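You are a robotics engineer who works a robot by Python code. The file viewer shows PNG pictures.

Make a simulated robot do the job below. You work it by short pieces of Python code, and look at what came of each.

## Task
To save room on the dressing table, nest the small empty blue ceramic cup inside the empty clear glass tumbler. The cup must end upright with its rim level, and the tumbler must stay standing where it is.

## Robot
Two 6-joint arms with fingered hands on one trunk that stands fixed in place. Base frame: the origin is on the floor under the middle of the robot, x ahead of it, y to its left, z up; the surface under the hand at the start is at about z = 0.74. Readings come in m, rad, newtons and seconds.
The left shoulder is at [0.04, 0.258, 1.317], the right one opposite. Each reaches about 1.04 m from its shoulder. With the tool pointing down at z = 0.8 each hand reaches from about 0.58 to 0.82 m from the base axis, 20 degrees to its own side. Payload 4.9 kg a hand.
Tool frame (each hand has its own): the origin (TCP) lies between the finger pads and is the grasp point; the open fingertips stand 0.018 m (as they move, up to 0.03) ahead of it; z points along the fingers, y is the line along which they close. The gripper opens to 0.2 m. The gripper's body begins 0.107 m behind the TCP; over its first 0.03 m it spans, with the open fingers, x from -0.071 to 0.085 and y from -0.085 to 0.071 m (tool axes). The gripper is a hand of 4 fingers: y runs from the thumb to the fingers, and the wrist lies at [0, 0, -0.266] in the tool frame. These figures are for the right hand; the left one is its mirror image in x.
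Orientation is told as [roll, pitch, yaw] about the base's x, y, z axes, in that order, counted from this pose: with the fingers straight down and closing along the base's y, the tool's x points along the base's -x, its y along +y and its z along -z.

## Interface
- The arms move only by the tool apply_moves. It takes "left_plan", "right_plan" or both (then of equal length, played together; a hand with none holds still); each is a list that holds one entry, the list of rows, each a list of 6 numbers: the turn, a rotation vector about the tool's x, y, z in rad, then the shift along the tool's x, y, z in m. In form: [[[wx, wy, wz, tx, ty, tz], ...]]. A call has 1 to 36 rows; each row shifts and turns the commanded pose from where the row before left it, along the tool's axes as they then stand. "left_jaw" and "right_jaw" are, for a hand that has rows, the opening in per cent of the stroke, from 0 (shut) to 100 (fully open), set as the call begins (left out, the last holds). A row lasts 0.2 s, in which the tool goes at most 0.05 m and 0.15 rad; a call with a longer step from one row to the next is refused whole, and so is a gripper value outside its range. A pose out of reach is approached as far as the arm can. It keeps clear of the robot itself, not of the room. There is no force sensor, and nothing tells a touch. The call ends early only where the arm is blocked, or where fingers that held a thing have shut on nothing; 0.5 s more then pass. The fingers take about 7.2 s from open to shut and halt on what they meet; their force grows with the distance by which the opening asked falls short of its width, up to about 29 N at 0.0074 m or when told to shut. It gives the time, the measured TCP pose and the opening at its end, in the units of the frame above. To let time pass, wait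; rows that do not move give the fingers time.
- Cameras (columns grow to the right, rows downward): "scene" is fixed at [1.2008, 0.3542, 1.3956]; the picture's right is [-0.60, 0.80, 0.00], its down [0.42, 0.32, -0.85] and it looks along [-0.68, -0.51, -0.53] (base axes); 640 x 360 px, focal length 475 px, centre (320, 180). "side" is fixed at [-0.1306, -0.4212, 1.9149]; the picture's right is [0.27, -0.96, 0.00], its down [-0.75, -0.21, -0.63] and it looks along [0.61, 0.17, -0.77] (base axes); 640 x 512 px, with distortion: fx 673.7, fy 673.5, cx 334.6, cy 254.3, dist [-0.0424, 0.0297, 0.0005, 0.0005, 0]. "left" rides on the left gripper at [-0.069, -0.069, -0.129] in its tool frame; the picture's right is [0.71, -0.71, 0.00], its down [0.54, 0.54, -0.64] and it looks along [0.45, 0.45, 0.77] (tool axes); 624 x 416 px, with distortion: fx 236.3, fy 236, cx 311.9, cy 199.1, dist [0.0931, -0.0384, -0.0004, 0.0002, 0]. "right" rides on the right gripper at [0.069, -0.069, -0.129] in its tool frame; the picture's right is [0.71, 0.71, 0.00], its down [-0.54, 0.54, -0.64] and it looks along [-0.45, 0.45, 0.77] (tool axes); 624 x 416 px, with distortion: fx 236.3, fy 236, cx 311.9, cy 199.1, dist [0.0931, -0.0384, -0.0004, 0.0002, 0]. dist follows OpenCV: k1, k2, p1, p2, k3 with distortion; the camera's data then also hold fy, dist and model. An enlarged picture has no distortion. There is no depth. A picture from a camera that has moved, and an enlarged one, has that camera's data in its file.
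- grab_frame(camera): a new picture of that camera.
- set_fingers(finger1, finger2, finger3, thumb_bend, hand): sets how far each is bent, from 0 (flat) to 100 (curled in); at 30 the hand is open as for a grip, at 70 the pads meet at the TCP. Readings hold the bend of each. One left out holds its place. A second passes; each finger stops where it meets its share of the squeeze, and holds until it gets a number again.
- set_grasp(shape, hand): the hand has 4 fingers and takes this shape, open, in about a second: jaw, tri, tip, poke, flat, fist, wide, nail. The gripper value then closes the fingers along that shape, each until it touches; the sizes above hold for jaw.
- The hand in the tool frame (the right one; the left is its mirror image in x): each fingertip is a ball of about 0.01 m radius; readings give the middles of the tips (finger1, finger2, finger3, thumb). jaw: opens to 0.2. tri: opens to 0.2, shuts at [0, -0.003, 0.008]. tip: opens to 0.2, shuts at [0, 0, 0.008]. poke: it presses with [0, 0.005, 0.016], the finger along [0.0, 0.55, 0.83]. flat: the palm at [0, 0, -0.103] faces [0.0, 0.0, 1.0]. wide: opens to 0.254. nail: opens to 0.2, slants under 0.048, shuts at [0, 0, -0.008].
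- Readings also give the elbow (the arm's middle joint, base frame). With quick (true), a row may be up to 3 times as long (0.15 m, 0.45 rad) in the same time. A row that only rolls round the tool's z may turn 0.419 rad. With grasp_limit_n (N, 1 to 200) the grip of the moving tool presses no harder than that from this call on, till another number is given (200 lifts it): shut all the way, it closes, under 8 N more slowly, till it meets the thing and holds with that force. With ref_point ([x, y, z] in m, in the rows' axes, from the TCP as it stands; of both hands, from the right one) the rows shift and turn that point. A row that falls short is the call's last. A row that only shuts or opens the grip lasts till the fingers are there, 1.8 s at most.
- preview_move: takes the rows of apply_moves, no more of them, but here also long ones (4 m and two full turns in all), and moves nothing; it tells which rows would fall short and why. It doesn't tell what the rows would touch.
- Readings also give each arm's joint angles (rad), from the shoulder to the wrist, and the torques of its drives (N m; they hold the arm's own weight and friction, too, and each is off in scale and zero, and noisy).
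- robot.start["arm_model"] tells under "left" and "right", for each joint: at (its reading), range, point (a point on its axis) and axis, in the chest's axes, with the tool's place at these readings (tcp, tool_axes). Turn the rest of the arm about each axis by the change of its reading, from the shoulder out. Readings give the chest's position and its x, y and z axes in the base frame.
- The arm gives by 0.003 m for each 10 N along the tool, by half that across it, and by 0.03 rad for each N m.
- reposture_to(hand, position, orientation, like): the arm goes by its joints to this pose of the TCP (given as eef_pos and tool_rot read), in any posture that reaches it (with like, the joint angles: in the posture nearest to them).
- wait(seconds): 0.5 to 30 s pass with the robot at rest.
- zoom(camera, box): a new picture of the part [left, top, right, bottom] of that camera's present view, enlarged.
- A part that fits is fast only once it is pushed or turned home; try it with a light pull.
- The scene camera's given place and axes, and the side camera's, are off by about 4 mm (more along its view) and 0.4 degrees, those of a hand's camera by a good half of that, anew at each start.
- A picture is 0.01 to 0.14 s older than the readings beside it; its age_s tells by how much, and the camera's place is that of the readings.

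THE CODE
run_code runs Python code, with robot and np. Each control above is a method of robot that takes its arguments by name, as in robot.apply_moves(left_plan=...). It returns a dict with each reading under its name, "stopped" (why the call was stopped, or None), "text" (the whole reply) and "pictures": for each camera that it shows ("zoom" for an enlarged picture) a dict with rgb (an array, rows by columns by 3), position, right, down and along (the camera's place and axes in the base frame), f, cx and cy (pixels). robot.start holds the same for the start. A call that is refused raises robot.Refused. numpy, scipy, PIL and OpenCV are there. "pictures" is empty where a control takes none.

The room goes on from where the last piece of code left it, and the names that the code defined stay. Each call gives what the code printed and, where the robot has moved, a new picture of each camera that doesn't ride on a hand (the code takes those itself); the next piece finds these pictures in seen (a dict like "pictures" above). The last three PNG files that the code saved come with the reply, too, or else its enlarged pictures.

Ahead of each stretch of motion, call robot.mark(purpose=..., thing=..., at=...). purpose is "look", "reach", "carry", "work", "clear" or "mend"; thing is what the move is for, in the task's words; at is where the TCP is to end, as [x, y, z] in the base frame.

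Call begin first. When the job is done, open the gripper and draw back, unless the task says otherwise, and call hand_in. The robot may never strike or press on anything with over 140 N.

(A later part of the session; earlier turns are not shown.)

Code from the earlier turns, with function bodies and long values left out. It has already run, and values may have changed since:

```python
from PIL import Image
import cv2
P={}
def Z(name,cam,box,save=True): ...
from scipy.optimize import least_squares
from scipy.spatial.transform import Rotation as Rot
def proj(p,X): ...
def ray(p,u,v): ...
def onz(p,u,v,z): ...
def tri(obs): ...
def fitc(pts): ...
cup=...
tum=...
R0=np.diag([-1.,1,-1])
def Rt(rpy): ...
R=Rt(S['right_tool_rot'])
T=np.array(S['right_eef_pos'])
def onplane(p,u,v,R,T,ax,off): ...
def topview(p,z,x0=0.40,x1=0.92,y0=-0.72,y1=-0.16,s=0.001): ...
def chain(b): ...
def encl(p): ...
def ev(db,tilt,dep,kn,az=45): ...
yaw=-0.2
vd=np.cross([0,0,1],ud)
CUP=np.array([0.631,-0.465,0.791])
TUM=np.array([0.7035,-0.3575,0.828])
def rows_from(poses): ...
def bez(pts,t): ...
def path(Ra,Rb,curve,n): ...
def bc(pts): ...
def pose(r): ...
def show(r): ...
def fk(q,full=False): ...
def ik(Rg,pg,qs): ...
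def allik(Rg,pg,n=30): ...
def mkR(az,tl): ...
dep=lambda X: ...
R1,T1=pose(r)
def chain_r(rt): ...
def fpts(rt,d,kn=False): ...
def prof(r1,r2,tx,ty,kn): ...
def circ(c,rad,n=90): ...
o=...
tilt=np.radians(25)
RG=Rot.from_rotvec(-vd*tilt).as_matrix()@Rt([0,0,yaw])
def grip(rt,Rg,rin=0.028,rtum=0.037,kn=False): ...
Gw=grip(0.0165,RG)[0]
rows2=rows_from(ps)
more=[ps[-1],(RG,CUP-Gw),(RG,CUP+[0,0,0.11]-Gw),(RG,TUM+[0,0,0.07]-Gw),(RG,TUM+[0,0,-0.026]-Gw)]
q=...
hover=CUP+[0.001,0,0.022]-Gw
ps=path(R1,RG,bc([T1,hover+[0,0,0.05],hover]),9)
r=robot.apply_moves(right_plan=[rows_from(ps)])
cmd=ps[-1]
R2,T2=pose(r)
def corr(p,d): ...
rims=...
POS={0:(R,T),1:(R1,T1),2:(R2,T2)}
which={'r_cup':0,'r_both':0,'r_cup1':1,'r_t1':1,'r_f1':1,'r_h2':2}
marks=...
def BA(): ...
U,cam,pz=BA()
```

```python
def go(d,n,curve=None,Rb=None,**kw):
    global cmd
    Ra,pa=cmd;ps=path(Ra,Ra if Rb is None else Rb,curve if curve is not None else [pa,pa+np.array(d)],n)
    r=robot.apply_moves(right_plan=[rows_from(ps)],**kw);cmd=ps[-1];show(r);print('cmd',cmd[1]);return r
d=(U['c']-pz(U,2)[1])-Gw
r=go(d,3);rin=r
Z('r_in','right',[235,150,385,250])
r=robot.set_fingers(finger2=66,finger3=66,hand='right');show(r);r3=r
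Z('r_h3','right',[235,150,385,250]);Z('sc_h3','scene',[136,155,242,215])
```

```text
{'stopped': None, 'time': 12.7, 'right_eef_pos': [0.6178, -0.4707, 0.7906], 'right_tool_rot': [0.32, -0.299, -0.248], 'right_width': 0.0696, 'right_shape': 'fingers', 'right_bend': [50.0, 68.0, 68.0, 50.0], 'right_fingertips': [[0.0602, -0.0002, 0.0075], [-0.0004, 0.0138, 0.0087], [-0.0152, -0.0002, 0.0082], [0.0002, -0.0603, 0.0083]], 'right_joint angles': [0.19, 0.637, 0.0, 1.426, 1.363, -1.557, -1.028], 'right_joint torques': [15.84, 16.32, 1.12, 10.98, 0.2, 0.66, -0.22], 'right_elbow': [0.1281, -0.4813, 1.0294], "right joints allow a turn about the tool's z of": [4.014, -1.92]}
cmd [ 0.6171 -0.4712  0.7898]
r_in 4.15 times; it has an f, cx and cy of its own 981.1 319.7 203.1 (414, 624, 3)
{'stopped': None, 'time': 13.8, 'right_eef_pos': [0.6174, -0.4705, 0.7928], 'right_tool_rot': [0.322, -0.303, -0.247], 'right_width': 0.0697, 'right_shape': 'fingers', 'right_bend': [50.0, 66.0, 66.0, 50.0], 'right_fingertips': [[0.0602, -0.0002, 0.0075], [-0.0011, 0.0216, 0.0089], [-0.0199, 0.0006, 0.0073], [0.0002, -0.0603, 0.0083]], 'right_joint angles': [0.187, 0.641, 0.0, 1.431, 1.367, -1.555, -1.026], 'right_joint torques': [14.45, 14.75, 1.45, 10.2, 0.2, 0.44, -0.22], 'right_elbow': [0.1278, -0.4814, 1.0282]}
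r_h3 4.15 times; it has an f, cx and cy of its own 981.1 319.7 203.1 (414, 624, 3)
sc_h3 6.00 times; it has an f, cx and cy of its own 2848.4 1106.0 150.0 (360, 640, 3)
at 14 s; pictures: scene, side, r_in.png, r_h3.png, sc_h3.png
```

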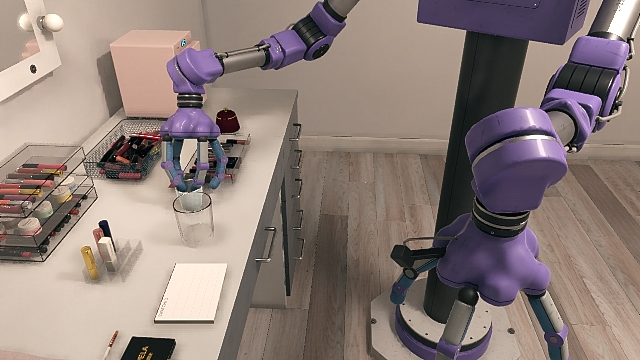

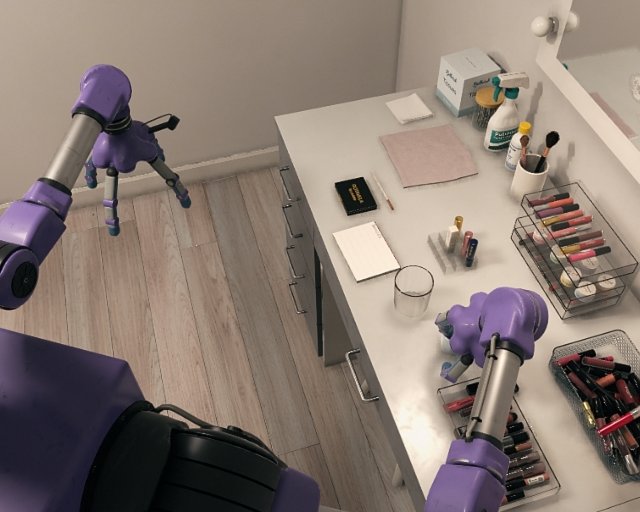

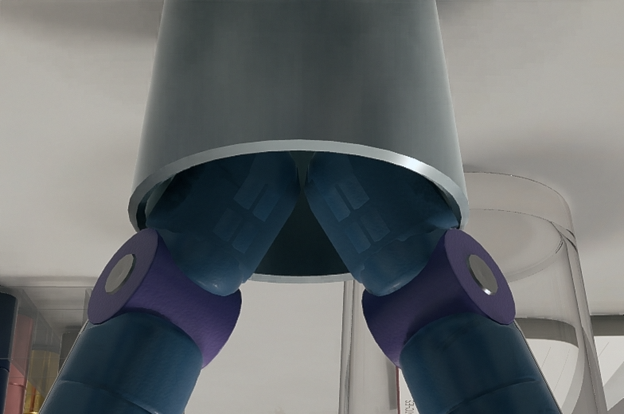

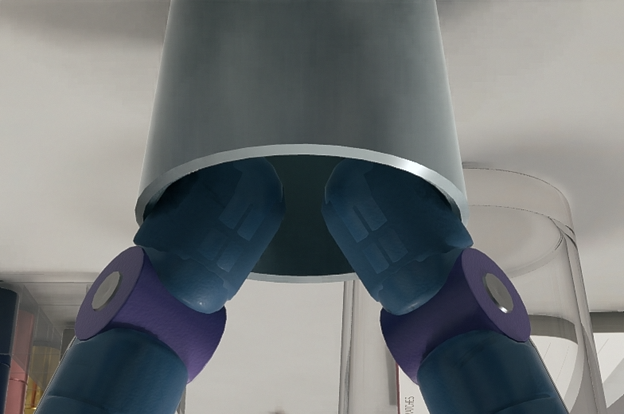

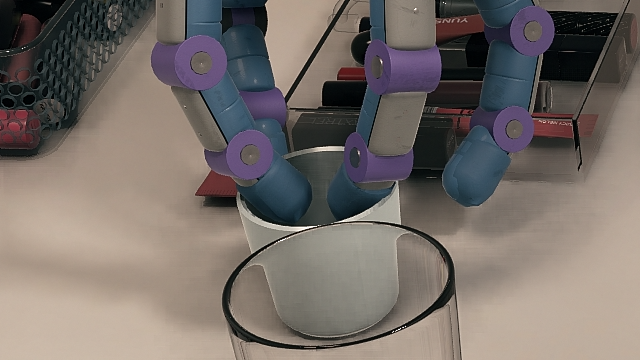

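```python
Z('r_h3b','right',[235,150,385,250])
robot.mark(purpose='carry',thing='blue ceramic cup',at=[float(x) for x in U['t']+[0,0,-0.015]-Gw])
r=go([0,0,0.008],2);r4=r
Z('r_h4','right',[235,150,385,250]);Z('sc_h4','scene',[136,155,242,215])
```

```text
r_h3b 4.15 times; it has an f, cx and cy of its own 981.1 319.7 203.1 (414, 624, 3)
{'stopped': None, 'time': 14.7, 'right_eef_pos': [0.6159, -0.4719, 0.7972], 'right_tool_rot': [0.319, -0.3, -0.246], 'right_width': 0.0697, 'right_shape': 'fingers', 'right_bend': [50.0, 67.0, 66.0, 50.0], 'right_fingertips': [[0.0602, -0.0002, 0.0075], [0.0004, 0.0195, 0.0087], [-0.0192, 0.0, 0.008], [0.0002, -0.0603, 0.0083]], 'right_joint angles': [0.185, 0.651, 0.0, 1.445, 1.377, -1.567, -1.011], 'right_joint torques': [16.57, 15.42, 1.22, 9.81, 0.28, 0.4, -0.23], 'right_elbow': [0.126, -0.4852, 1.0294], "right joints allow a turn about the tool's z of": [4.014, -1.92]}
cmd [ 0.6171 -0.4712  0.7978]
r_h4 4.15 times; it has an f, cx and cy of its own 981.1 319.7 203.1 (414, 624, 3)
sc_h4 6.00 times; it has an f, cx and cy of its own 2848.4 1106.0 150.0 (360, 640, 3)
at 15 s; pictures: scene, side, r_h3b.png, r_h4.png, sc_h4.png
```

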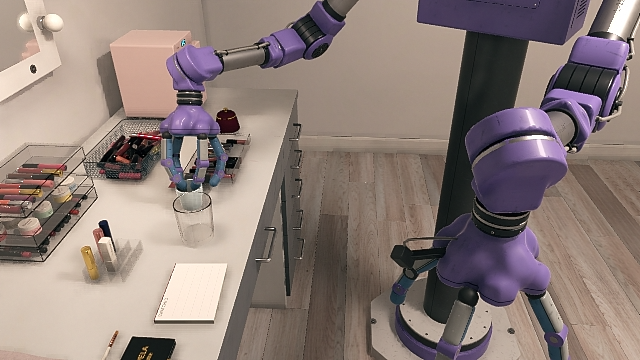

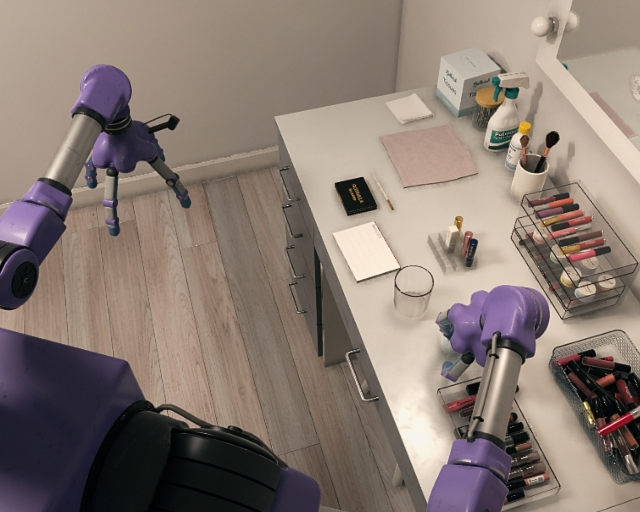

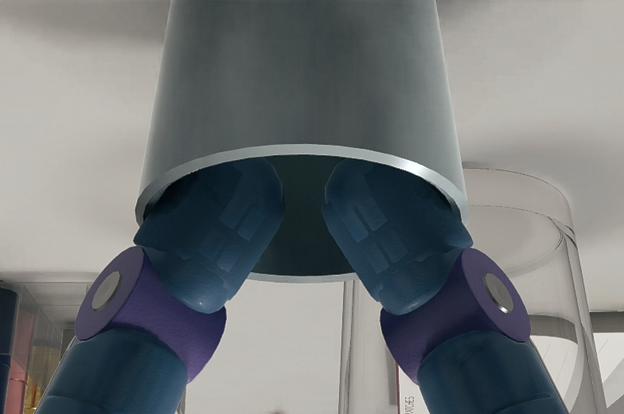

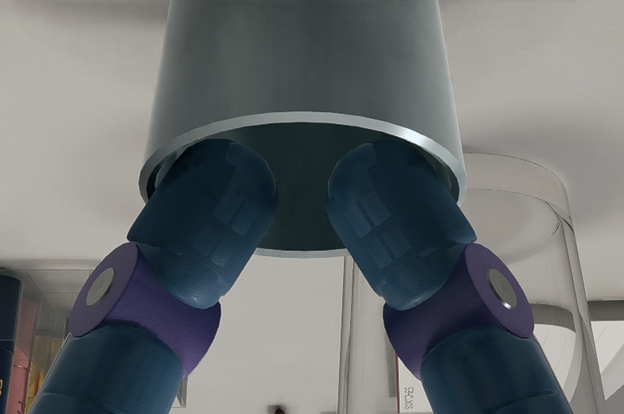

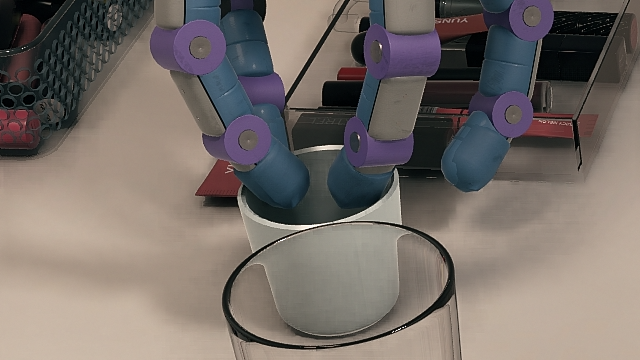

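```python
def up(p,box,k): 
    return np.array(Image.fromarray(p['rgb']).crop(box).resize(((box[2]-box[0])*k,(box[3]-box[1])*k),Image.BICUBIC))
def br(a,g=0.6): return (255*(a/255.)**g).astype(np.uint8)
Z('sc_lt','scene',[350,262,456,322],save=False);Z('sd_lt','side',[90,170,196,255],save=False);Z('r_tips','right',[255,170,359,239],save=False)
Image.fromarray(br(up(P['sc_h4'],(220,100,540,240),3))).save('a.png')
Image.fromarray(br(np.hstack([up(P['sc_lt'],(200,80,400,300),2),up(P['sd_cup'],(400,280,600,500),2)]))).save('b.png')
Image.fromarray(br(P['r_tips']['rgb'])).save('c.png')
```

```text
sc_lt 6.00 times; it has an f, cx and cy of its own 2848.4 -178.0 -492.0 (360, 640, 3)
sd_lt 5.97 times; it has an f, cx and cy of its own 4020.0 1468.7 507.1 (512, 640, 3)
r_tips 6.00 times; it has an f, cx and cy of its own 1418.1 341.0 174.5 (414, 624, 3)
at 15 s; pictures: a.png, b.png, c.png
```

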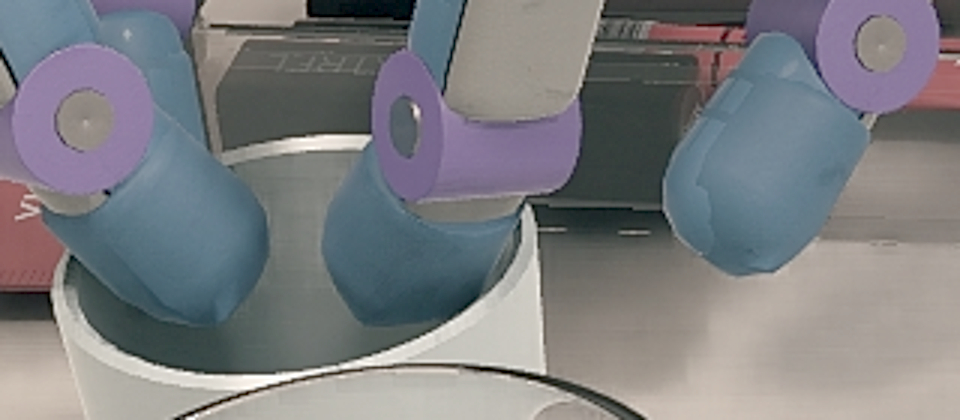

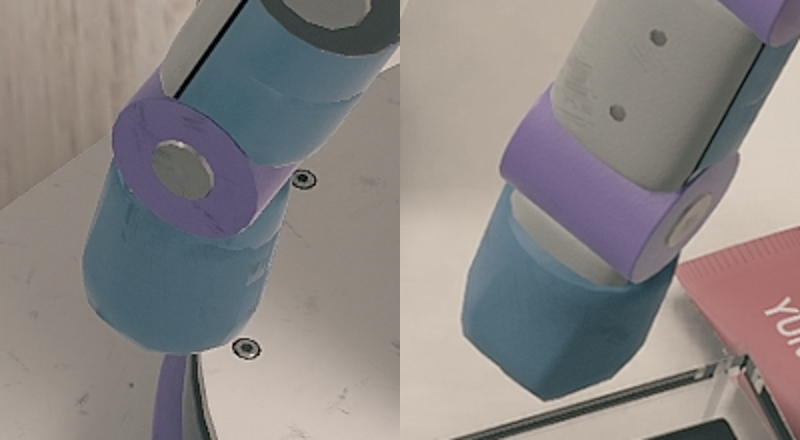

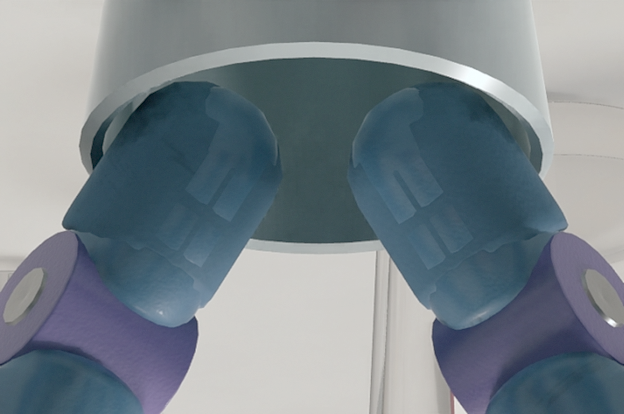

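```python
POS[3]=pose(r4);which.update({'r_h4':3,'r_tips':3})
marks+=[('sc_h4',3,3,'p',1,(200,48)),('sc_h4',3,3,'d',1,(248,140)),('sc_h4',3,2,'p',-1,(376,52)),('sc_h4',3,2,'d',-1,(355,142))]
marks=marks[:-4]   # fingers are bent differently here
def fitrim(obs,c0,rad,tiltfree=False,zfix=None):
    # obs: list of (picture dict, radius key, points)
    def f(x):
        n=np.array([x[3],x[4],1.]) if tiltfree else np.array([0,0,1.]);n/=np.linalg.norm(n);res=[]
        for p,k,pts in obs:
            for a,b in pts:
                d=ray(p,a,b);X=p['position']+d*((x[:3]-p['position'])@n)/(d@n);res.append(np.linalg.norm(X-x[:3])-rad[k])
        return np.r_[res,1e-4*x[3:],0 if zfix is None else 10*(x[2]-zfix)]
    s=least_squares(f,np.r_[c0,0,0],x_scale=1e-3);return s.x,np.sqrt(np.mean(s.fun**2))
C=lambda n:corr(P[n],U[n[:2]])
oh=[(C('r_tips'),'co',[(79,150),(553.5,150),(317,42),(315,253),(175,67),(460,67),(110,103),(523,103)])]
osn=[(C('sc_h4'),'co',[(237.5,198),(325,145),(399,175),(256,220)])]
print(fitrim(oh,U['c'],U),fitrim(oh,U['c'],U,zfix=U['c'][2]),fitrim(osn,U['c'],U,zfix=U['c'][2]),fitrim(oh+osn,U['c'],U),sep='\n')
print('floor',[np.array(fitc(np.array([onz(C('sc_t'),u,v,z) for u,v in [(247,283),(275,305),(325,311),(385,293),(420,258)]]))) for z in(0.748,0.751,0.754)])
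print('floor',[np.array(fitc(np.array([onz(C('sd_t'),u,v,z) for u,v in [(216,345),(245,383),(305,401),(360,390),(394,355)]]))) for z in(0.748,0.751,0.754)])
print(U['t'],pose(r4)[1],cmd[1])
```

```text
(array([ 0.6319, -0.4602,  0.7948,  0.    ,  0.    ]), np.float64(0.00038198703266077087))
(array([ 0.6303, -0.4612,  0.7959,  0.    ,  0.    ]), np.float64(0.0004774027652710537))
(array([ 0.6318, -0.4609,  0.7959,  0.    ,  0.    ]), np.float64(8.530785489010826e-05))
(array([ 0.6312, -0.461 ,  0.7954,  0.    ,  0.    ]), np.float64(0.0004325125477150401))
floor [array([ 0.701 , -0.3605,  0.032 ,  0.0001]), array([ 0.7033, -0.3571,  0.0318,  0.0001]), array([ 0.7056, -0.3538,  0.0317,  0.0001])]
floor [array([ 0.7072, -0.3549,  0.0331,  0.0003]), array([ 0.705 , -0.3551,  0.033 ,  0.0003]), array([ 0.7028, -0.3552,  0.033 ,  0.0003])]
[ 0.7044 -0.3558  0.8325] [ 0.6159 -0.4719  0.7972] [ 0.6171 -0.4712  0.7978]
at 15 s; pictures: none, as the robot has not moved
```

```python
CUP=np.array([0.6313,-0.461,0.7957]);TUM=U['t'].copy()
w=Rt([0,0,yaw])[:,0]
def RT(tau): return mkR(yaw,np.radians(tau))@Rt([0,0,yaw])
RP=RT(6);Mo=np.array([0,0,0.008])
grasp=CUP+w*0.0289+[0,0,-0.007]-RP@Mo
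robot.mark(purpose='mend',thing='blue ceramic cup',at=grasp.tolist())
pre=grasp+[0,0,0.022]
r=go(None,6,curve=bc([cmd[1],cmd[1]+[0,0,0.026],pre]),Rb=RP,grasp_limit_n=6)
if r['right_shape']=='fingers':
    r=robot.set_fingers(finger1=66,finger2=50,hand='right');show(r)
Z('r_h5','right',[215,110,455,270]);Z('sc_h5','scene',[140,150,246,210])
```

```text
{'stopped': None, 'time': 16.3, 'right_eef_pos': [0.601, -0.4564, 0.821], 'right_tool_rot': [-0.002, -0.111, -0.197], 'right_width': 0.0697, 'right_shape': 'fingers', 'right_bend': [50.0, 66.0, 66.0, 50.0], 'right_fingertips': [[0.0602, -0.0002, 0.0075], [0.0004, 0.0203, 0.0071], [-0.0205, 0.0001, 0.0079], [0.0002, -0.0603, 0.0083]], 'right_joint angles': [0.335, 0.452, 0.0, 1.487, 1.159, -2.136, -0.677], 'right_joint torques': [19.18, 10.64, 0.75, 10.43, -0.21, -0.15, -0.18], 'right_elbow': [0.1824, -0.4201, 1.0129], "right joints allow a turn about the tool's z of": [3.665, -2.269]}
cmd [ 0.6022 -0.4551  0.8187]
{'stopped': None, 'time': 17.6, 'right_eef_pos': [0.6011, -0.4563, 0.8211], 'right_tool_rot': [-0.002, -0.111, -0.197], 'right_width': 0.0661, 'right_shape': 'fingers', 'right_bend': [51.0, 64.0, 66.0, 50.0], 'right_fingertips': [[0.0555, 0.0004, 0.0111], [-0.0007, 0.0249, 0.0087], [-0.0205, 0.0001, 0.0079], [0.0002, -0.0603, 0.0083]], 'right_joint angles': [0.335, 0.452, 0.0, 1.487, 1.161, -2.136, -0.677], 'right_joint torques': [18.64, 11.68, 0.81, 11.37, -0.25, 0.01, -0.14], 'right_elbow': [0.1824, -0.4201, 1.0129]}
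r_h5 2.61 times; it has an f, cx and cy of its own 617.4 254.9 229.8 (414, 624, 3)
sc_h5 6.00 times; it has an f, cx and cy of its own 2848.4 1082.0 180.0 (360, 640, 3)
at 18 s; pictures: scene, side, r_h5.png, sc_h5.png
```

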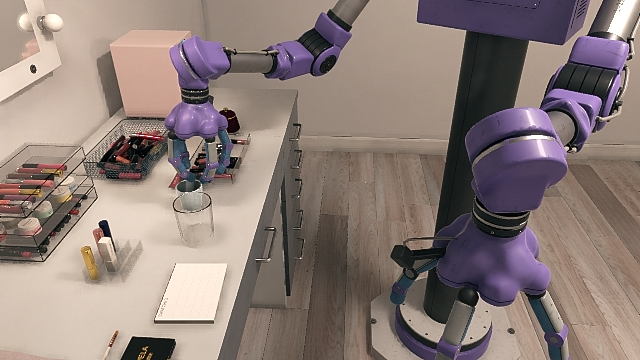

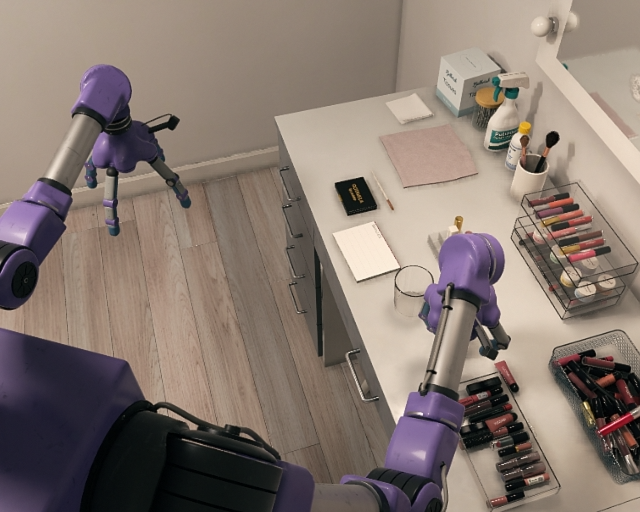

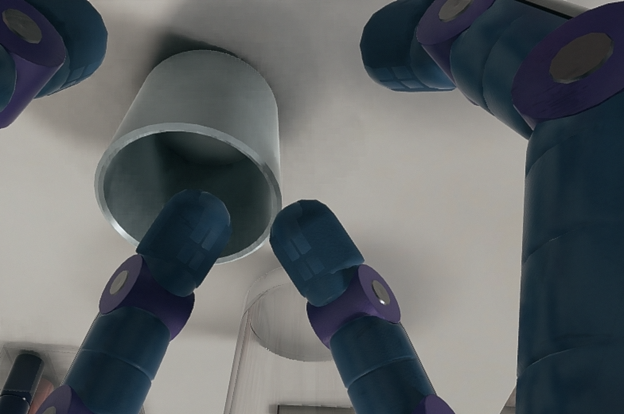

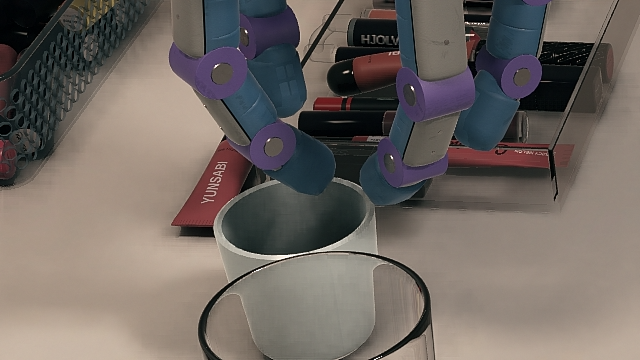

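```python
import time
time.sleep(1.5)
g=robot.grab_frame(camera='right');print(g.keys());print(g['text'])
Image.fromarray(g['pictures']['right']['rgb']).save('r5.png')
Z('sc_h5','scene',[140,150,246,210])
R5,T5=pose(r)
print(fitrim([(C('r_h5'),'co',[(94.5,187),(282,203),(177,123),(120,140),(245,147),(115,231),(222,262)])],CUP,U),fitrim([(C('r_h5'),'co',[(94.5,187),(282,203),(177,123),(120,140),(245,147),(115,231),(222,262)])],CUP,U,zfix=0.7957))
for rr in(0.025,0.035,0.045,0.06):print(rr,proj(C('sc_h5'),T5+R5@np.array([0,rr,0.008])),proj(corr(g['pictures']['right'],U['r_']),T5+R5@np.array([0,rr,0.008])))
```

```text
dict_keys(['stopped', 'text', 'taken', 'pictures'])
taken
sc_h5 6.00 times; it has an f, cx and cy of its own 2848.4 1082.0 180.0 (360, 640, 3)
(array([ 0.6329, -0.46  ,  0.7939,  0.    ,  0.    ]), np.float64(0.00028397879153296677)) (array([ 0.6314, -0.4604,  0.7957,  0.    ,  0.    ]), np.float64(0.0004128785567636428))
0.025 [[387.8279 175.0224]] [[329.5661 201.4805]]
0.035 [[401.0445 185.1734]] [[337.9857 208.211 ]]
0.045 [[414.4138 195.4416]] [[346.0314 214.638 ]]
0.06 [[434.7599 211.0683]] [[357.4666 223.7653]]
at 18 s; pictures: r5.png, sc_h5.png
```

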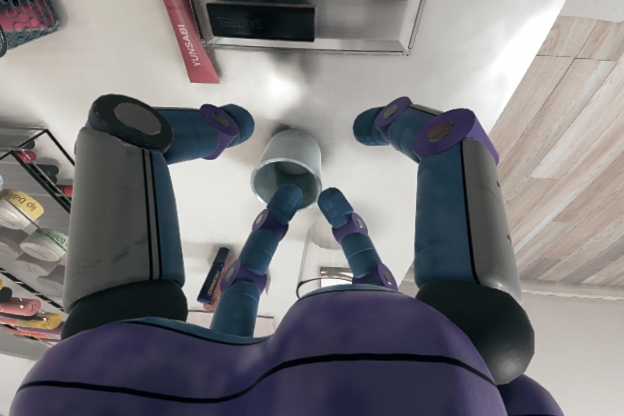

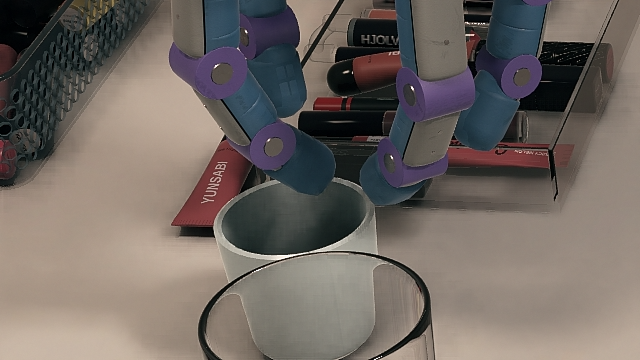

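```python
cmd=(cmd[0],pose(r)[1].copy())
robot.mark(purpose='reach',thing='blue ceramic cup',at=grasp.tolist())
r=go(np.r_[(grasp-cmd[1])[:2],-0.004],3,grasp_limit_n=200)
ft=np.array(r['right_fingertips'])
if ft[1,1]>0.05 and ft[0,0]<0.028:
    r=go(grasp-cmd[1],3,grasp_limit_n=6)
Z('r_h6','right',[215,110,455,270]);Z('sc_h6','scene',[140,155,246,215])
```

```text
{'stopped': None, 'time': 18.7, 'right_eef_pos': [0.6018, -0.4564, 0.8149], 'right_tool_rot': [-0.002, -0.111, -0.197], 'right_width': 0.0509, 'right_shape': 'fingers', 'right_bend': [62.0, 53.0, 66.0, 50.0], 'right_fingertips': [[0.0275, 0.0, 0.0104], [0.0004, 0.0505, 0.0078], [-0.0205, 0.0001, 0.0079], [0.0002, -0.0603, 0.0083]], 'right_joint angles': [0.335, 0.447, 0.0, 1.477, 1.145, -2.121, -0.689], 'right_joint torques': [18.97, 11.32, 0.87, 11.69, -0.35, -0.02, -0.1], 'right_elbow': [0.182, -0.418, 1.0113], "right joints allow a turn about the tool's z of": [3.665, -2.269]}
cmd [ 0.6022 -0.4551  0.8171]
{'stopped': None, 'time': 19.8, 'right_eef_pos': [0.603, -0.4548, 0.7957], 'right_tool_rot': [-0.002, -0.109, -0.197], 'right_width': 0.0479, 'right_shape': 'fingers', 'right_bend': [66.0, 50.0, 66.0, 50.0], 'right_fingertips': [[0.0199, 0.0005, 0.0085], [0.0, 0.0609, 0.0077], [-0.0205, 0.0001, 0.0079], [0.0002, -0.0603, 0.0083]], 'right_joint angles': [0.328, 0.428, 0.0, 1.44, 1.091, -2.061, -0.737], 'right_joint torques': [18.97, 10.2, 0.61, 12.26, -0.29, 0.09, -0.26], 'right_elbow': [0.1807, -0.4131, 1.0047], "right joints allow a turn about the tool's z of": [3.665, -2.269]}
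cmd [ 0.6022 -0.4551  0.7967]
r_h6 2.61 times; it has an f, cx and cy of its own 617.4 254.9 229.8 (414, 624, 3)
sc_h6 6.00 times; it has an f, cx and cy of its own 2848.4 1082.0 150.0 (360, 640, 3)
at 20 s; pictures: scene, side, r_h6.png, sc_h6.png
```

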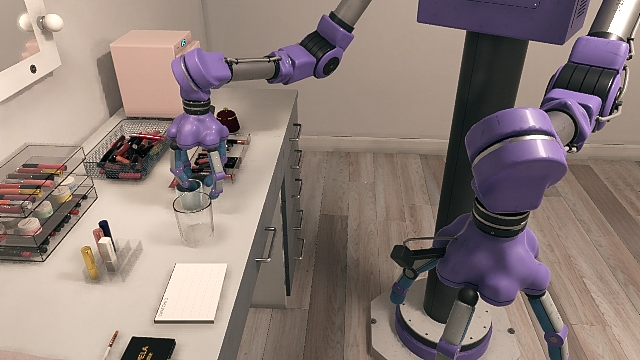

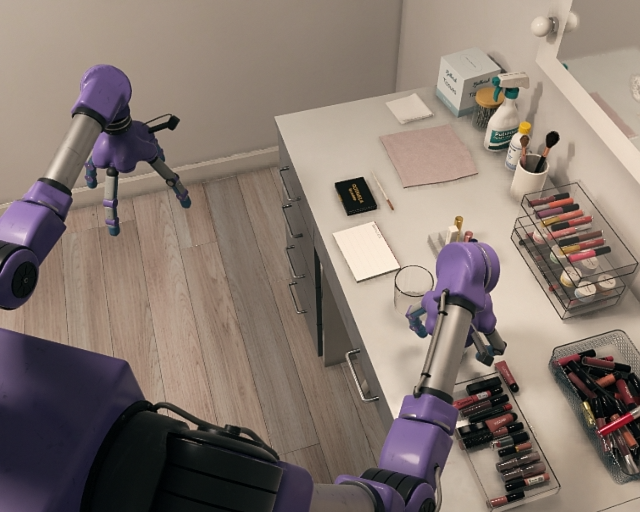

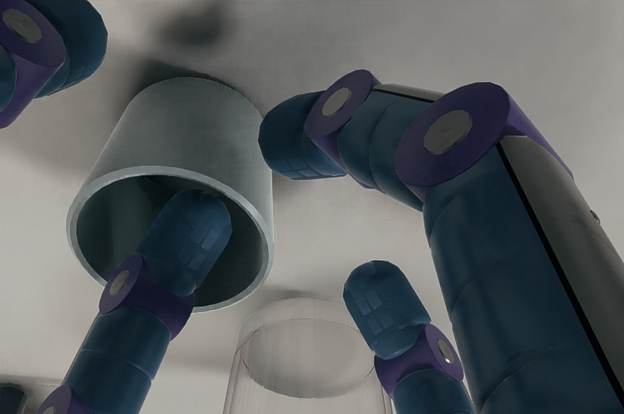

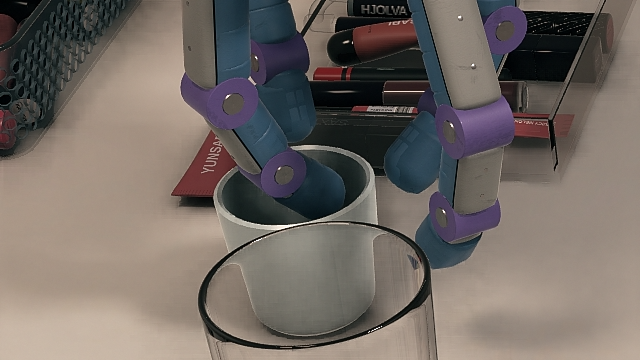

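```python
r=robot.set_fingers(finger1=70,finger3=70,hand='right');show(r)
ft=np.array(r['right_fingertips'])
if ft[0,0]-ft[2,0]>0.0235:
    r=robot.wait(seconds=float(np.clip((ft[0,0]-ft[2,0]-0.02)/0.009+0.3,0.5,2)));show(r)
r7=r
Z('r_h7','right',[225,125,375,225]);Z('sc_h7','scene',[140,155,246,215])
```

```text
{'stopped': None, 'time': 21.0, 'right_eef_pos': [0.6031, -0.4549, 0.7958], 'right_tool_rot': [-0.002, -0.111, -0.197], 'right_width': 0.0464, 'right_shape': 'fingers', 'right_bend': [68.0, 50.0, 68.0, 50.0], 'right_fingertips': [[0.0145, -0.0003, 0.008], [0.0, 0.0609, 0.0077], [-0.0132, 0.0001, 0.0073], [0.0002, -0.0603, 0.0083]], 'right_joint angles': [0.328, 0.428, 0.0, 1.442, 1.089, -2.059, -0.737], 'right_joint torques': [18.6, 11.27, 1.01, 11.82, -0.25, -0.04, -0.12], 'right_elbow': [0.1807, -0.4131, 1.0047]}
{'stopped': None, 'time': 22.2, 'right_eef_pos': [0.6031, -0.4549, 0.7957], 'right_tool_rot': [-0.002, -0.111, -0.197], 'right_width': 0.0453, 'right_shape': 'fingers', 'right_bend': [70.0, 50.0, 70.0, 50.0], 'right_fingertips': [[0.0108, 0.0001, 0.008], [0.0, 0.0609, 0.0077], [-0.0108, 0.0005, 0.0081], [0.0002, -0.0603, 0.0083]], 'right_joint angles': [0.328, 0.428, 0.0, 1.442, 1.089, -2.059, -0.737], 'right_joint torques': [19.07, 10.71, 0.7, 11.61, -0.15, -0.13, -0.09], 'right_elbow': [0.1807, -0.4131, 1.0047]}
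r_h7 4.16 times; it has an f, cx and cy of its own 983.8 360.3 306.1 (414, 624, 3)
sc_h7 6.00 times; it has an f, cx and cy of its own 2848.4 1082.0 150.0 (360, 640, 3)
at 22 s; pictures: scene, side, r_h7.png, sc_h7.png
```

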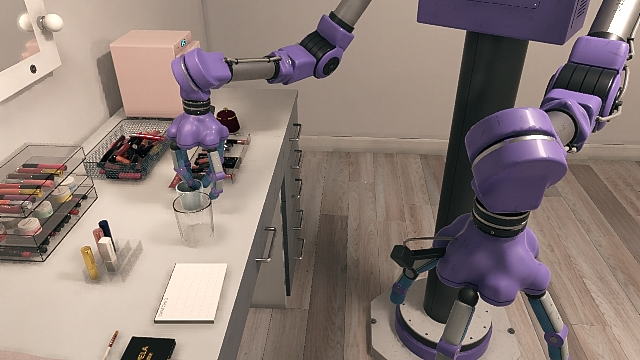

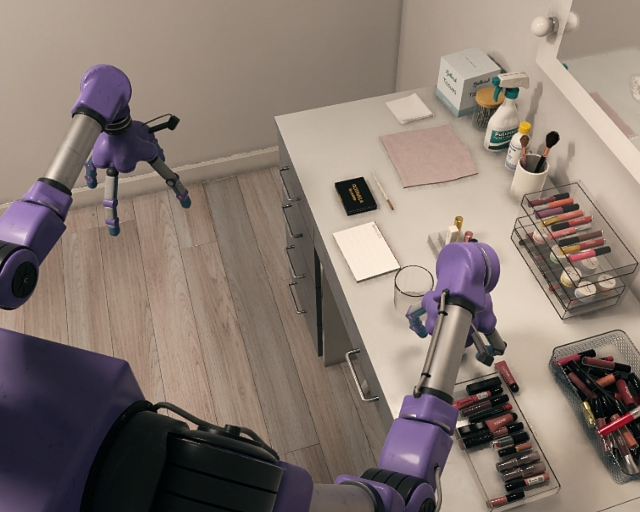

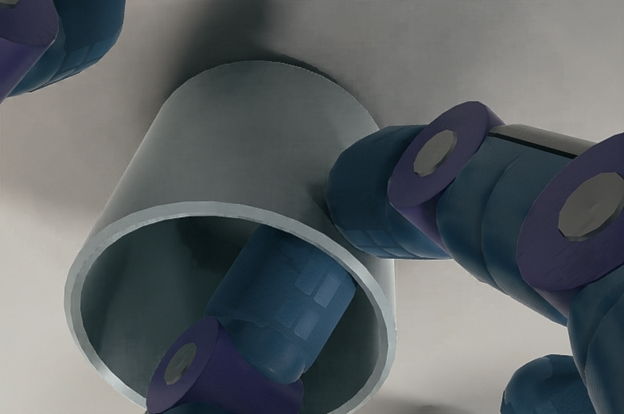

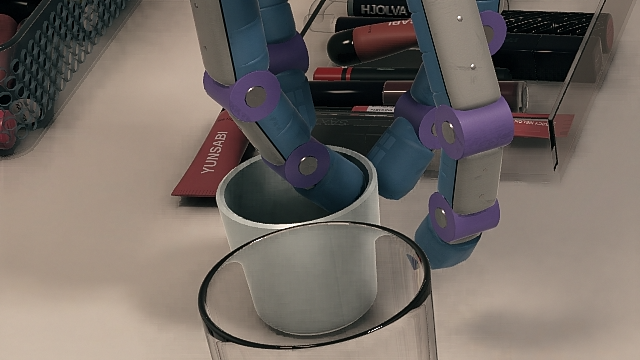

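```python
place=TUM+w*0.036+[0,0,-0.0245-0.008]-RP@Mo
robot.mark(purpose='carry',thing='blue ceramic cup',at=place.tolist())
r=go([0,0,0.02],3);r8=r
Z('r_h8','right',[215,125,385,238]);Z('sc_h8','scene',[140,150,246,210])
```

```text
{'stopped': None, 'time': 23.1, 'right_eef_pos': [0.602, -0.4538, 0.8147], 'right_tool_rot': [-0.002, -0.111, -0.198], 'right_width': 0.0453, 'right_shape': 'fingers', 'right_bend': [70.0, 50.0, 69.0, 50.0], 'right_fingertips': [[0.0108, 0.0001, 0.008], [0.0, 0.0609, 0.0077], [-0.0114, -0.0002, 0.0084], [0.0002, -0.0603, 0.0083]], 'right_joint angles': [0.335, 0.443, 0.0, 1.478, 1.141, -2.121, -0.688], 'right_joint torques': [19.28, 11.23, 1.09, 11.84, -0.14, -0.14, -0.12], 'right_elbow': [0.1821, -0.4169, 1.01], "right joints allow a turn about the tool's z of": [3.665, -2.269]}
cmd [ 0.6022 -0.4551  0.8167]
r_h8 3.68 times; it has an f, cx and cy of its own 869.9 354.4 270.7 (414, 624, 3)
sc_h8 6.00 times; it has an f, cx and cy of its own 2848.4 1082.0 180.0 (360, 640, 3)
at 23 s; pictures: scene, side, r_h8.png, sc_h8.png
```

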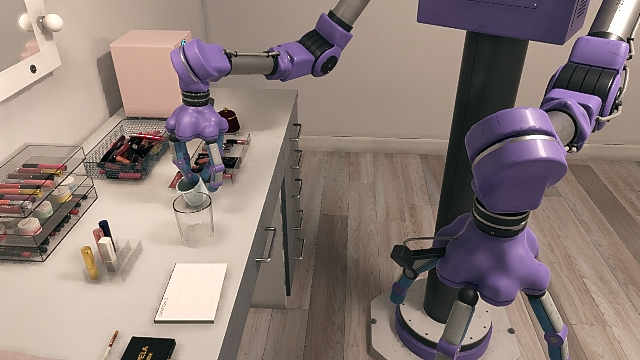

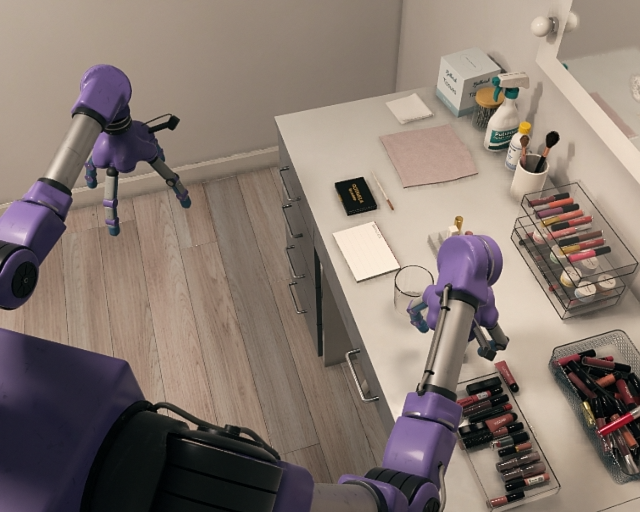

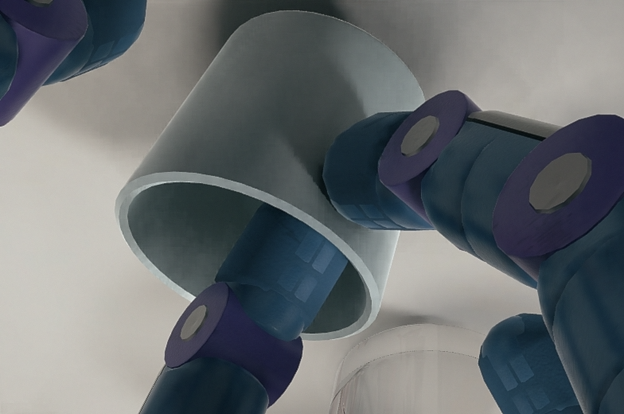

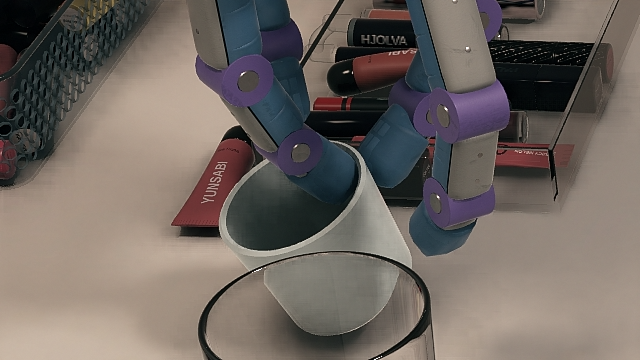

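```python
o8=[(C('r_h8'),'co',[(114.5,206),(130,180),(170,172),(230,180),(290,203),(340,237),(372,275),(381,300),(366,329),(328,340),(150,268),(124,236)]),
(C('sc_h8'),'co',[(219,222),(228,191),(245,173),(340,141),(358,151),(363,175),(352,209),(310,241),(262,256),(230,246)])]
x,e=fitrim(o8,CUP+[0,0,.01],U,True);print(x,e)
def cupinfo(x,r):
    n=np.array([x[3],x[4],1]);n/=np.linalg.norm(n);Rk,Tk=pose(r);M=Tk+Rk@Mo;t=np.cross([0,0,1],w)
    print('tilt outward',np.degrees(np.arcsin(n@w)),'sideways',np.degrees(np.arcsin(n@t)),'pinch depth',(x[:3]-M)@n,'radial',np.linalg.norm(np.cross(x[:3]-M,n)),'lowest',(x[:3]-0.056*n)[2]-0.026*np.hypot(n[0],n[1]),'rim-M (w,t,z)',(x[:3]-M)@w,(x[:3]-M)@t,(x[:3]-M)[2])
    return n
cupinfo(x,r8)
```

```text
[ 0.6309 -0.4607  0.8046  0.3501 -0.0771] 0.0007099418726191386
tilt outward -19.71922364097877 sideways 0.3224153224414045 pinch depth 0.007713227255616441 radial 0.027894420817208405 lowest 0.7431096457856582 rim-M (w,t,z) -0.02884290995561675 0.0010266233648352097 -0.0021506225106356913
at 23 s; pictures: none, as the robot has not moved
```

```python
def goM(dM,tau,n,ctrl=(),**kw):
    # move the pinch point by dM while the lean goes to tau
    global cmd
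    Ra,pa=cmd;M0=pa+Ra@Mo;cv=bc([M0]+[M0+np.array(c) for c in ctrl]+[M0+np.array(dM)])
    ps=[(Rr,m-Rr@Mo) for Rr,m in path(Ra,RT(tau),cv,n)]
    r=robot.apply_moves(right_plan=[rows_from(ps)],**kw);cmd=ps[-1];show(r);print('cmd',cmd[1]);return r
r=goM([0,0,0.001],14,3,grasp_limit_n=20)
r=robot.set_fingers(finger1=77,finger3=77,hand='right');show(r);r9=r
Z('r_h9','right',[215,125,385,238]);Z('sc_h9','scene',[140,150,246,210])
```

```text
{'stopped': None, 'time': 24.0, 'right_eef_pos': [0.6025, -0.4528, 0.8155], 'right_tool_rot': [-0.003, -0.243, -0.2], 'right_width': 0.0453, 'right_shape': 'fingers', 'right_bend': [69.0, 50.0, 70.0, 50.0], 'right_fingertips': [[0.0095, -0.0002, 0.0096], [0.0, 0.0609, 0.0077], [-0.0106, -0.0011, 0.0078], [0.0002, -0.0603, 0.0083]], 'right_joint angles': [0.229, 0.48, 0.0, 1.6, 1.059, -1.936, -0.737], 'right_joint torques': [17.95, 12.32, 0.97, 11.52, -0.29, -0.01, -0.22], 'right_elbow': [0.1463, -0.4323, 1.0009], "right joints allow a turn about the tool's z of": [3.665, -2.269]}
cmd [ 0.6011 -0.4549  0.8175]
{'stopped': None, 'time': 24.8, 'right_eef_pos': [0.6025, -0.4531, 0.8154], 'right_tool_rot': [-0.002, -0.243, -0.2], 'right_width': 0.0458, 'right_shape': 'fingers', 'right_bend': [69.0, 50.0, 70.0, 50.0], 'right_fingertips': [[0.0095, -0.0002, 0.0096], [0.0, 0.0609, 0.0077], [-0.0089, -0.0005, 0.0092], [0.0002, -0.0603, 0.0083]], 'right_joint angles': [0.227, 0.482, 0.0, 1.6, 1.061, -1.934, -0.738], 'right_joint torques': [17.54, 12.28, 0.87, 11.69, -0.23, 0.21, -0.12], 'right_elbow': [0.1458, -0.4309, 1.0016]}
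r_h9 3.68 times; it has an f, cx and cy of its own 869.9 354.4 270.7 (414, 624, 3)
sc_h9 6.00 times; it has an f, cx and cy of its own 2848.4 1082.0 180.0 (360, 640, 3)
at 25 s; pictures: scene, side, r_h9.png, sc_h9.png
```

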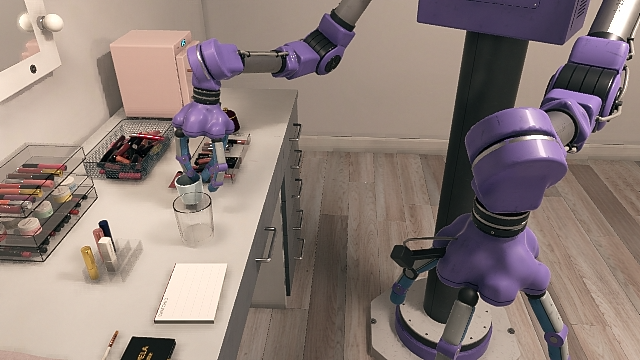

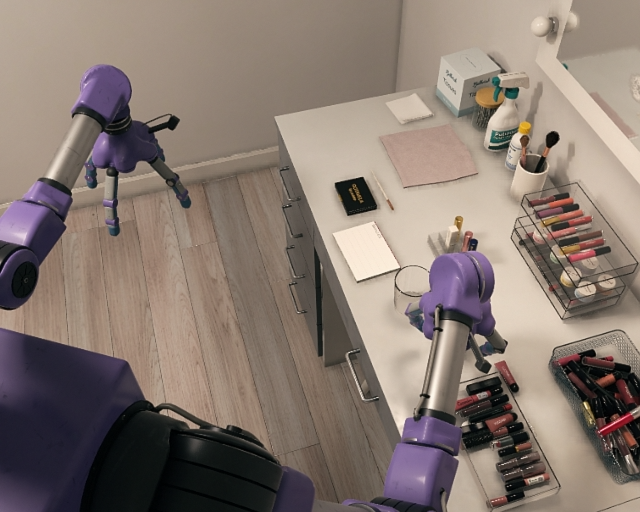

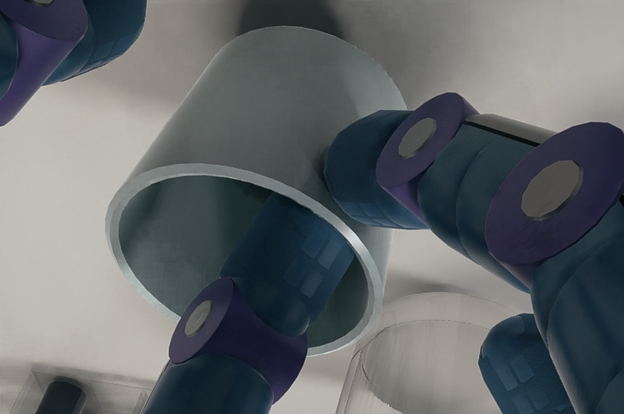

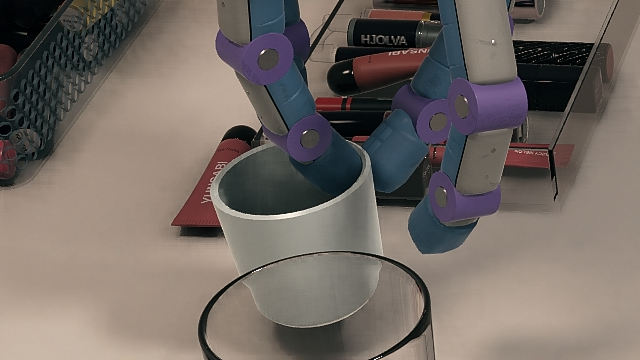

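```python
o9=[(C('r_h9'),'co',[(105,222),(120,187),(150,170),(190,163.5),(250,171),(310,196),(355,233),(378,270),(383,297),(370,330),(320,354),(150,302),(118,263)]),
(C('sc_h9'),'co',[(210,193),(222,168),(255,149),(363,149),(370,165),(357,191),(320,210),(262,220),(222,210)])]
x9,e=fitrim(o9,CUP+[0,0,.01],U,True);print(x9,e);n9=cupinfo(x9,r9)
def overlay(name,x,extra=(),k=2,fn=None):
    p=C(name);im=np.array(Image.fromarray(br(p['rgb'],0.75)).resize((p['rgb'].shape[1]*k,p['rgb'].shape[0]*k),Image.BICUBIC))
    n=np.array([x[3],x[4],1]);n/=np.linalg.norm(n);Rn=Rot.align_vectors([n],[[0,0,1]])[0].as_matrix()
    sets=[x[:3]+circ([0,0,0],U['co'],48)@Rn.T,x[:3]+circ([0,0,-0.056],0.024,48)@Rn.T]+list(extra)
    for s in sets:
        for a,b in proj(p,s): cv2.circle(im,(int(round(a*k)),int(round(b*k))),1,(255,0,0),-1)
    Image.fromarray(im).save(fn or name+'_o.png')
overlay('r_h9',x9);overlay('sc_h9',x9,[circ(TUM,U['to'],48)])
```

```text
[ 0.6295 -0.4609  0.8125  0.0341 -0.0475] 0.0005995946842504737
tilt outward -2.450295174704449 sideways 2.2734206020056607 pinch depth 0.006033156437200145 radial 0.025988369391122864 lowest 0.7550466932337273 rim-M (w,t,z) -0.026137034688048517 0.0023010871854101628 0.004832673761601458
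at 25 s; pictures: r_h9_o.png, sc_h9_o.png
```

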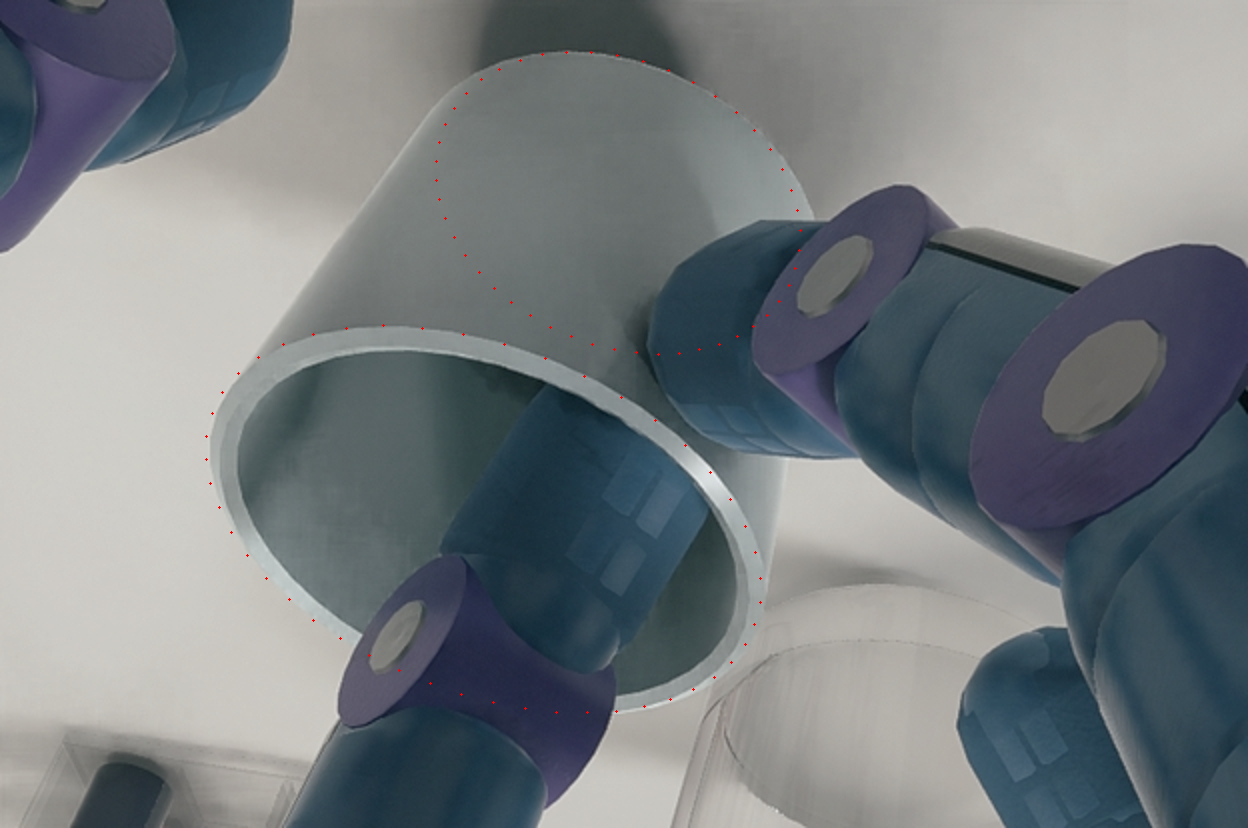

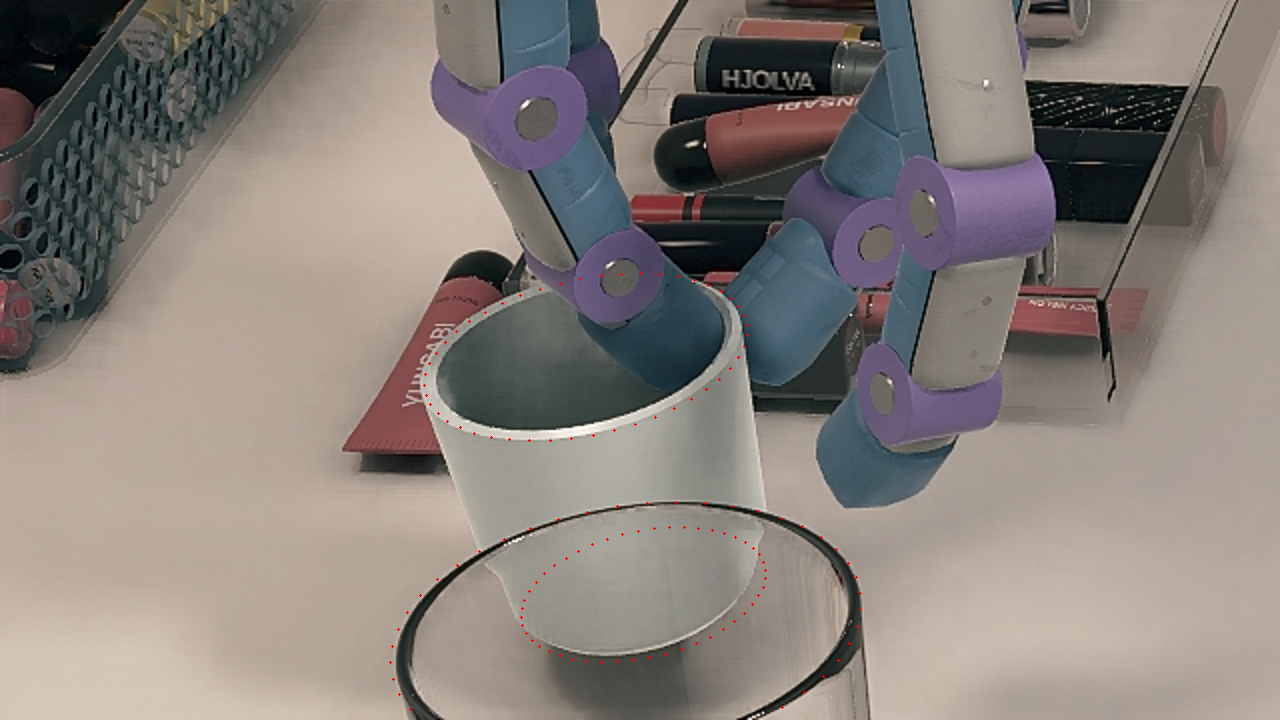

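```python
d=TUM+w*0.002+[0,0,0.056+0.009]-x9[:3];dh=d*[1,1,0]
ctrl=[[0,0,0.085],dh*0.2+[0,0,0.115],dh*0.9+[0,0,0.115]]
cv=np.array(bc([np.zeros(3)]+ctrl+[d]))+x9[:3]-[0,0,0.057]
hd=np.linalg.norm((cv-TUM)[:,:2],axis=1);clr=np.hypot(np.maximum(hd-0.069,0),np.maximum(cv[:,2]-TUM[2],0));print(d,clr[::4],clr.min())
r=goM(d,17,14,ctrl);r10=r
Z('r_h10','right',[200,85,410,225]);Z('sc_h10','scene',[130,155,260,228]);Z('sd_h10','side',[360,235,466,320])
```

```text
[0.0729 0.1056 0.0851] [0.0601 0.0593 0.0569 0.0527 0.0467 0.039  0.0318 0.0265 0.0247 0.0268 0.0276 0.0267 0.024  0.0197 0.0136] 0.007999999999999896
{'stopped': None, 'time': 27.9, 'right_eef_pos': [0.6732, -0.35, 0.901], 'right_tool_rot': [0.003, -0.293, -0.201], 'right_width': 0.0458, 'right_shape': 'fingers', 'right_bend': [69.0, 50.0, 70.0, 50.0], 'right_fingertips': [[0.0095, -0.0002, 0.0096], [0.0, 0.0609, 0.0077], [-0.0089, -0.0005, 0.0092], [0.0002, -0.0603, 0.0083]], 'right_joint angles': [0.454, 0.192, 0.0, 1.595, 0.908, -2.192, -0.614], 'right_joint torques': [21.84, 5.43, 0.95, 12.62, -0.33, 0.26, -0.19], 'right_elbow': [0.2314, -0.3299, 1.0038], "right joints allow a turn about the tool's z of": [3.491, -2.269]}
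cmd [ 0.6736 -0.3492  0.9024]
r_h10 3.00 times; it has an f, cx and cy of its own 709.1 331.7 336.2 (414, 624, 3)
sc_h10 4.92 times; it has an f, cx and cy of its own 2337.1 935.4 123.4 (360, 640, 3)
sd_h10 6.01 times; it has an f, cx and cy of its own 4051.4 -152.2 116.0 (512, 640, 3)
at 28 s; pictures: scene, side, r_h10.png, sc_h10.png, sd_h10.png
```

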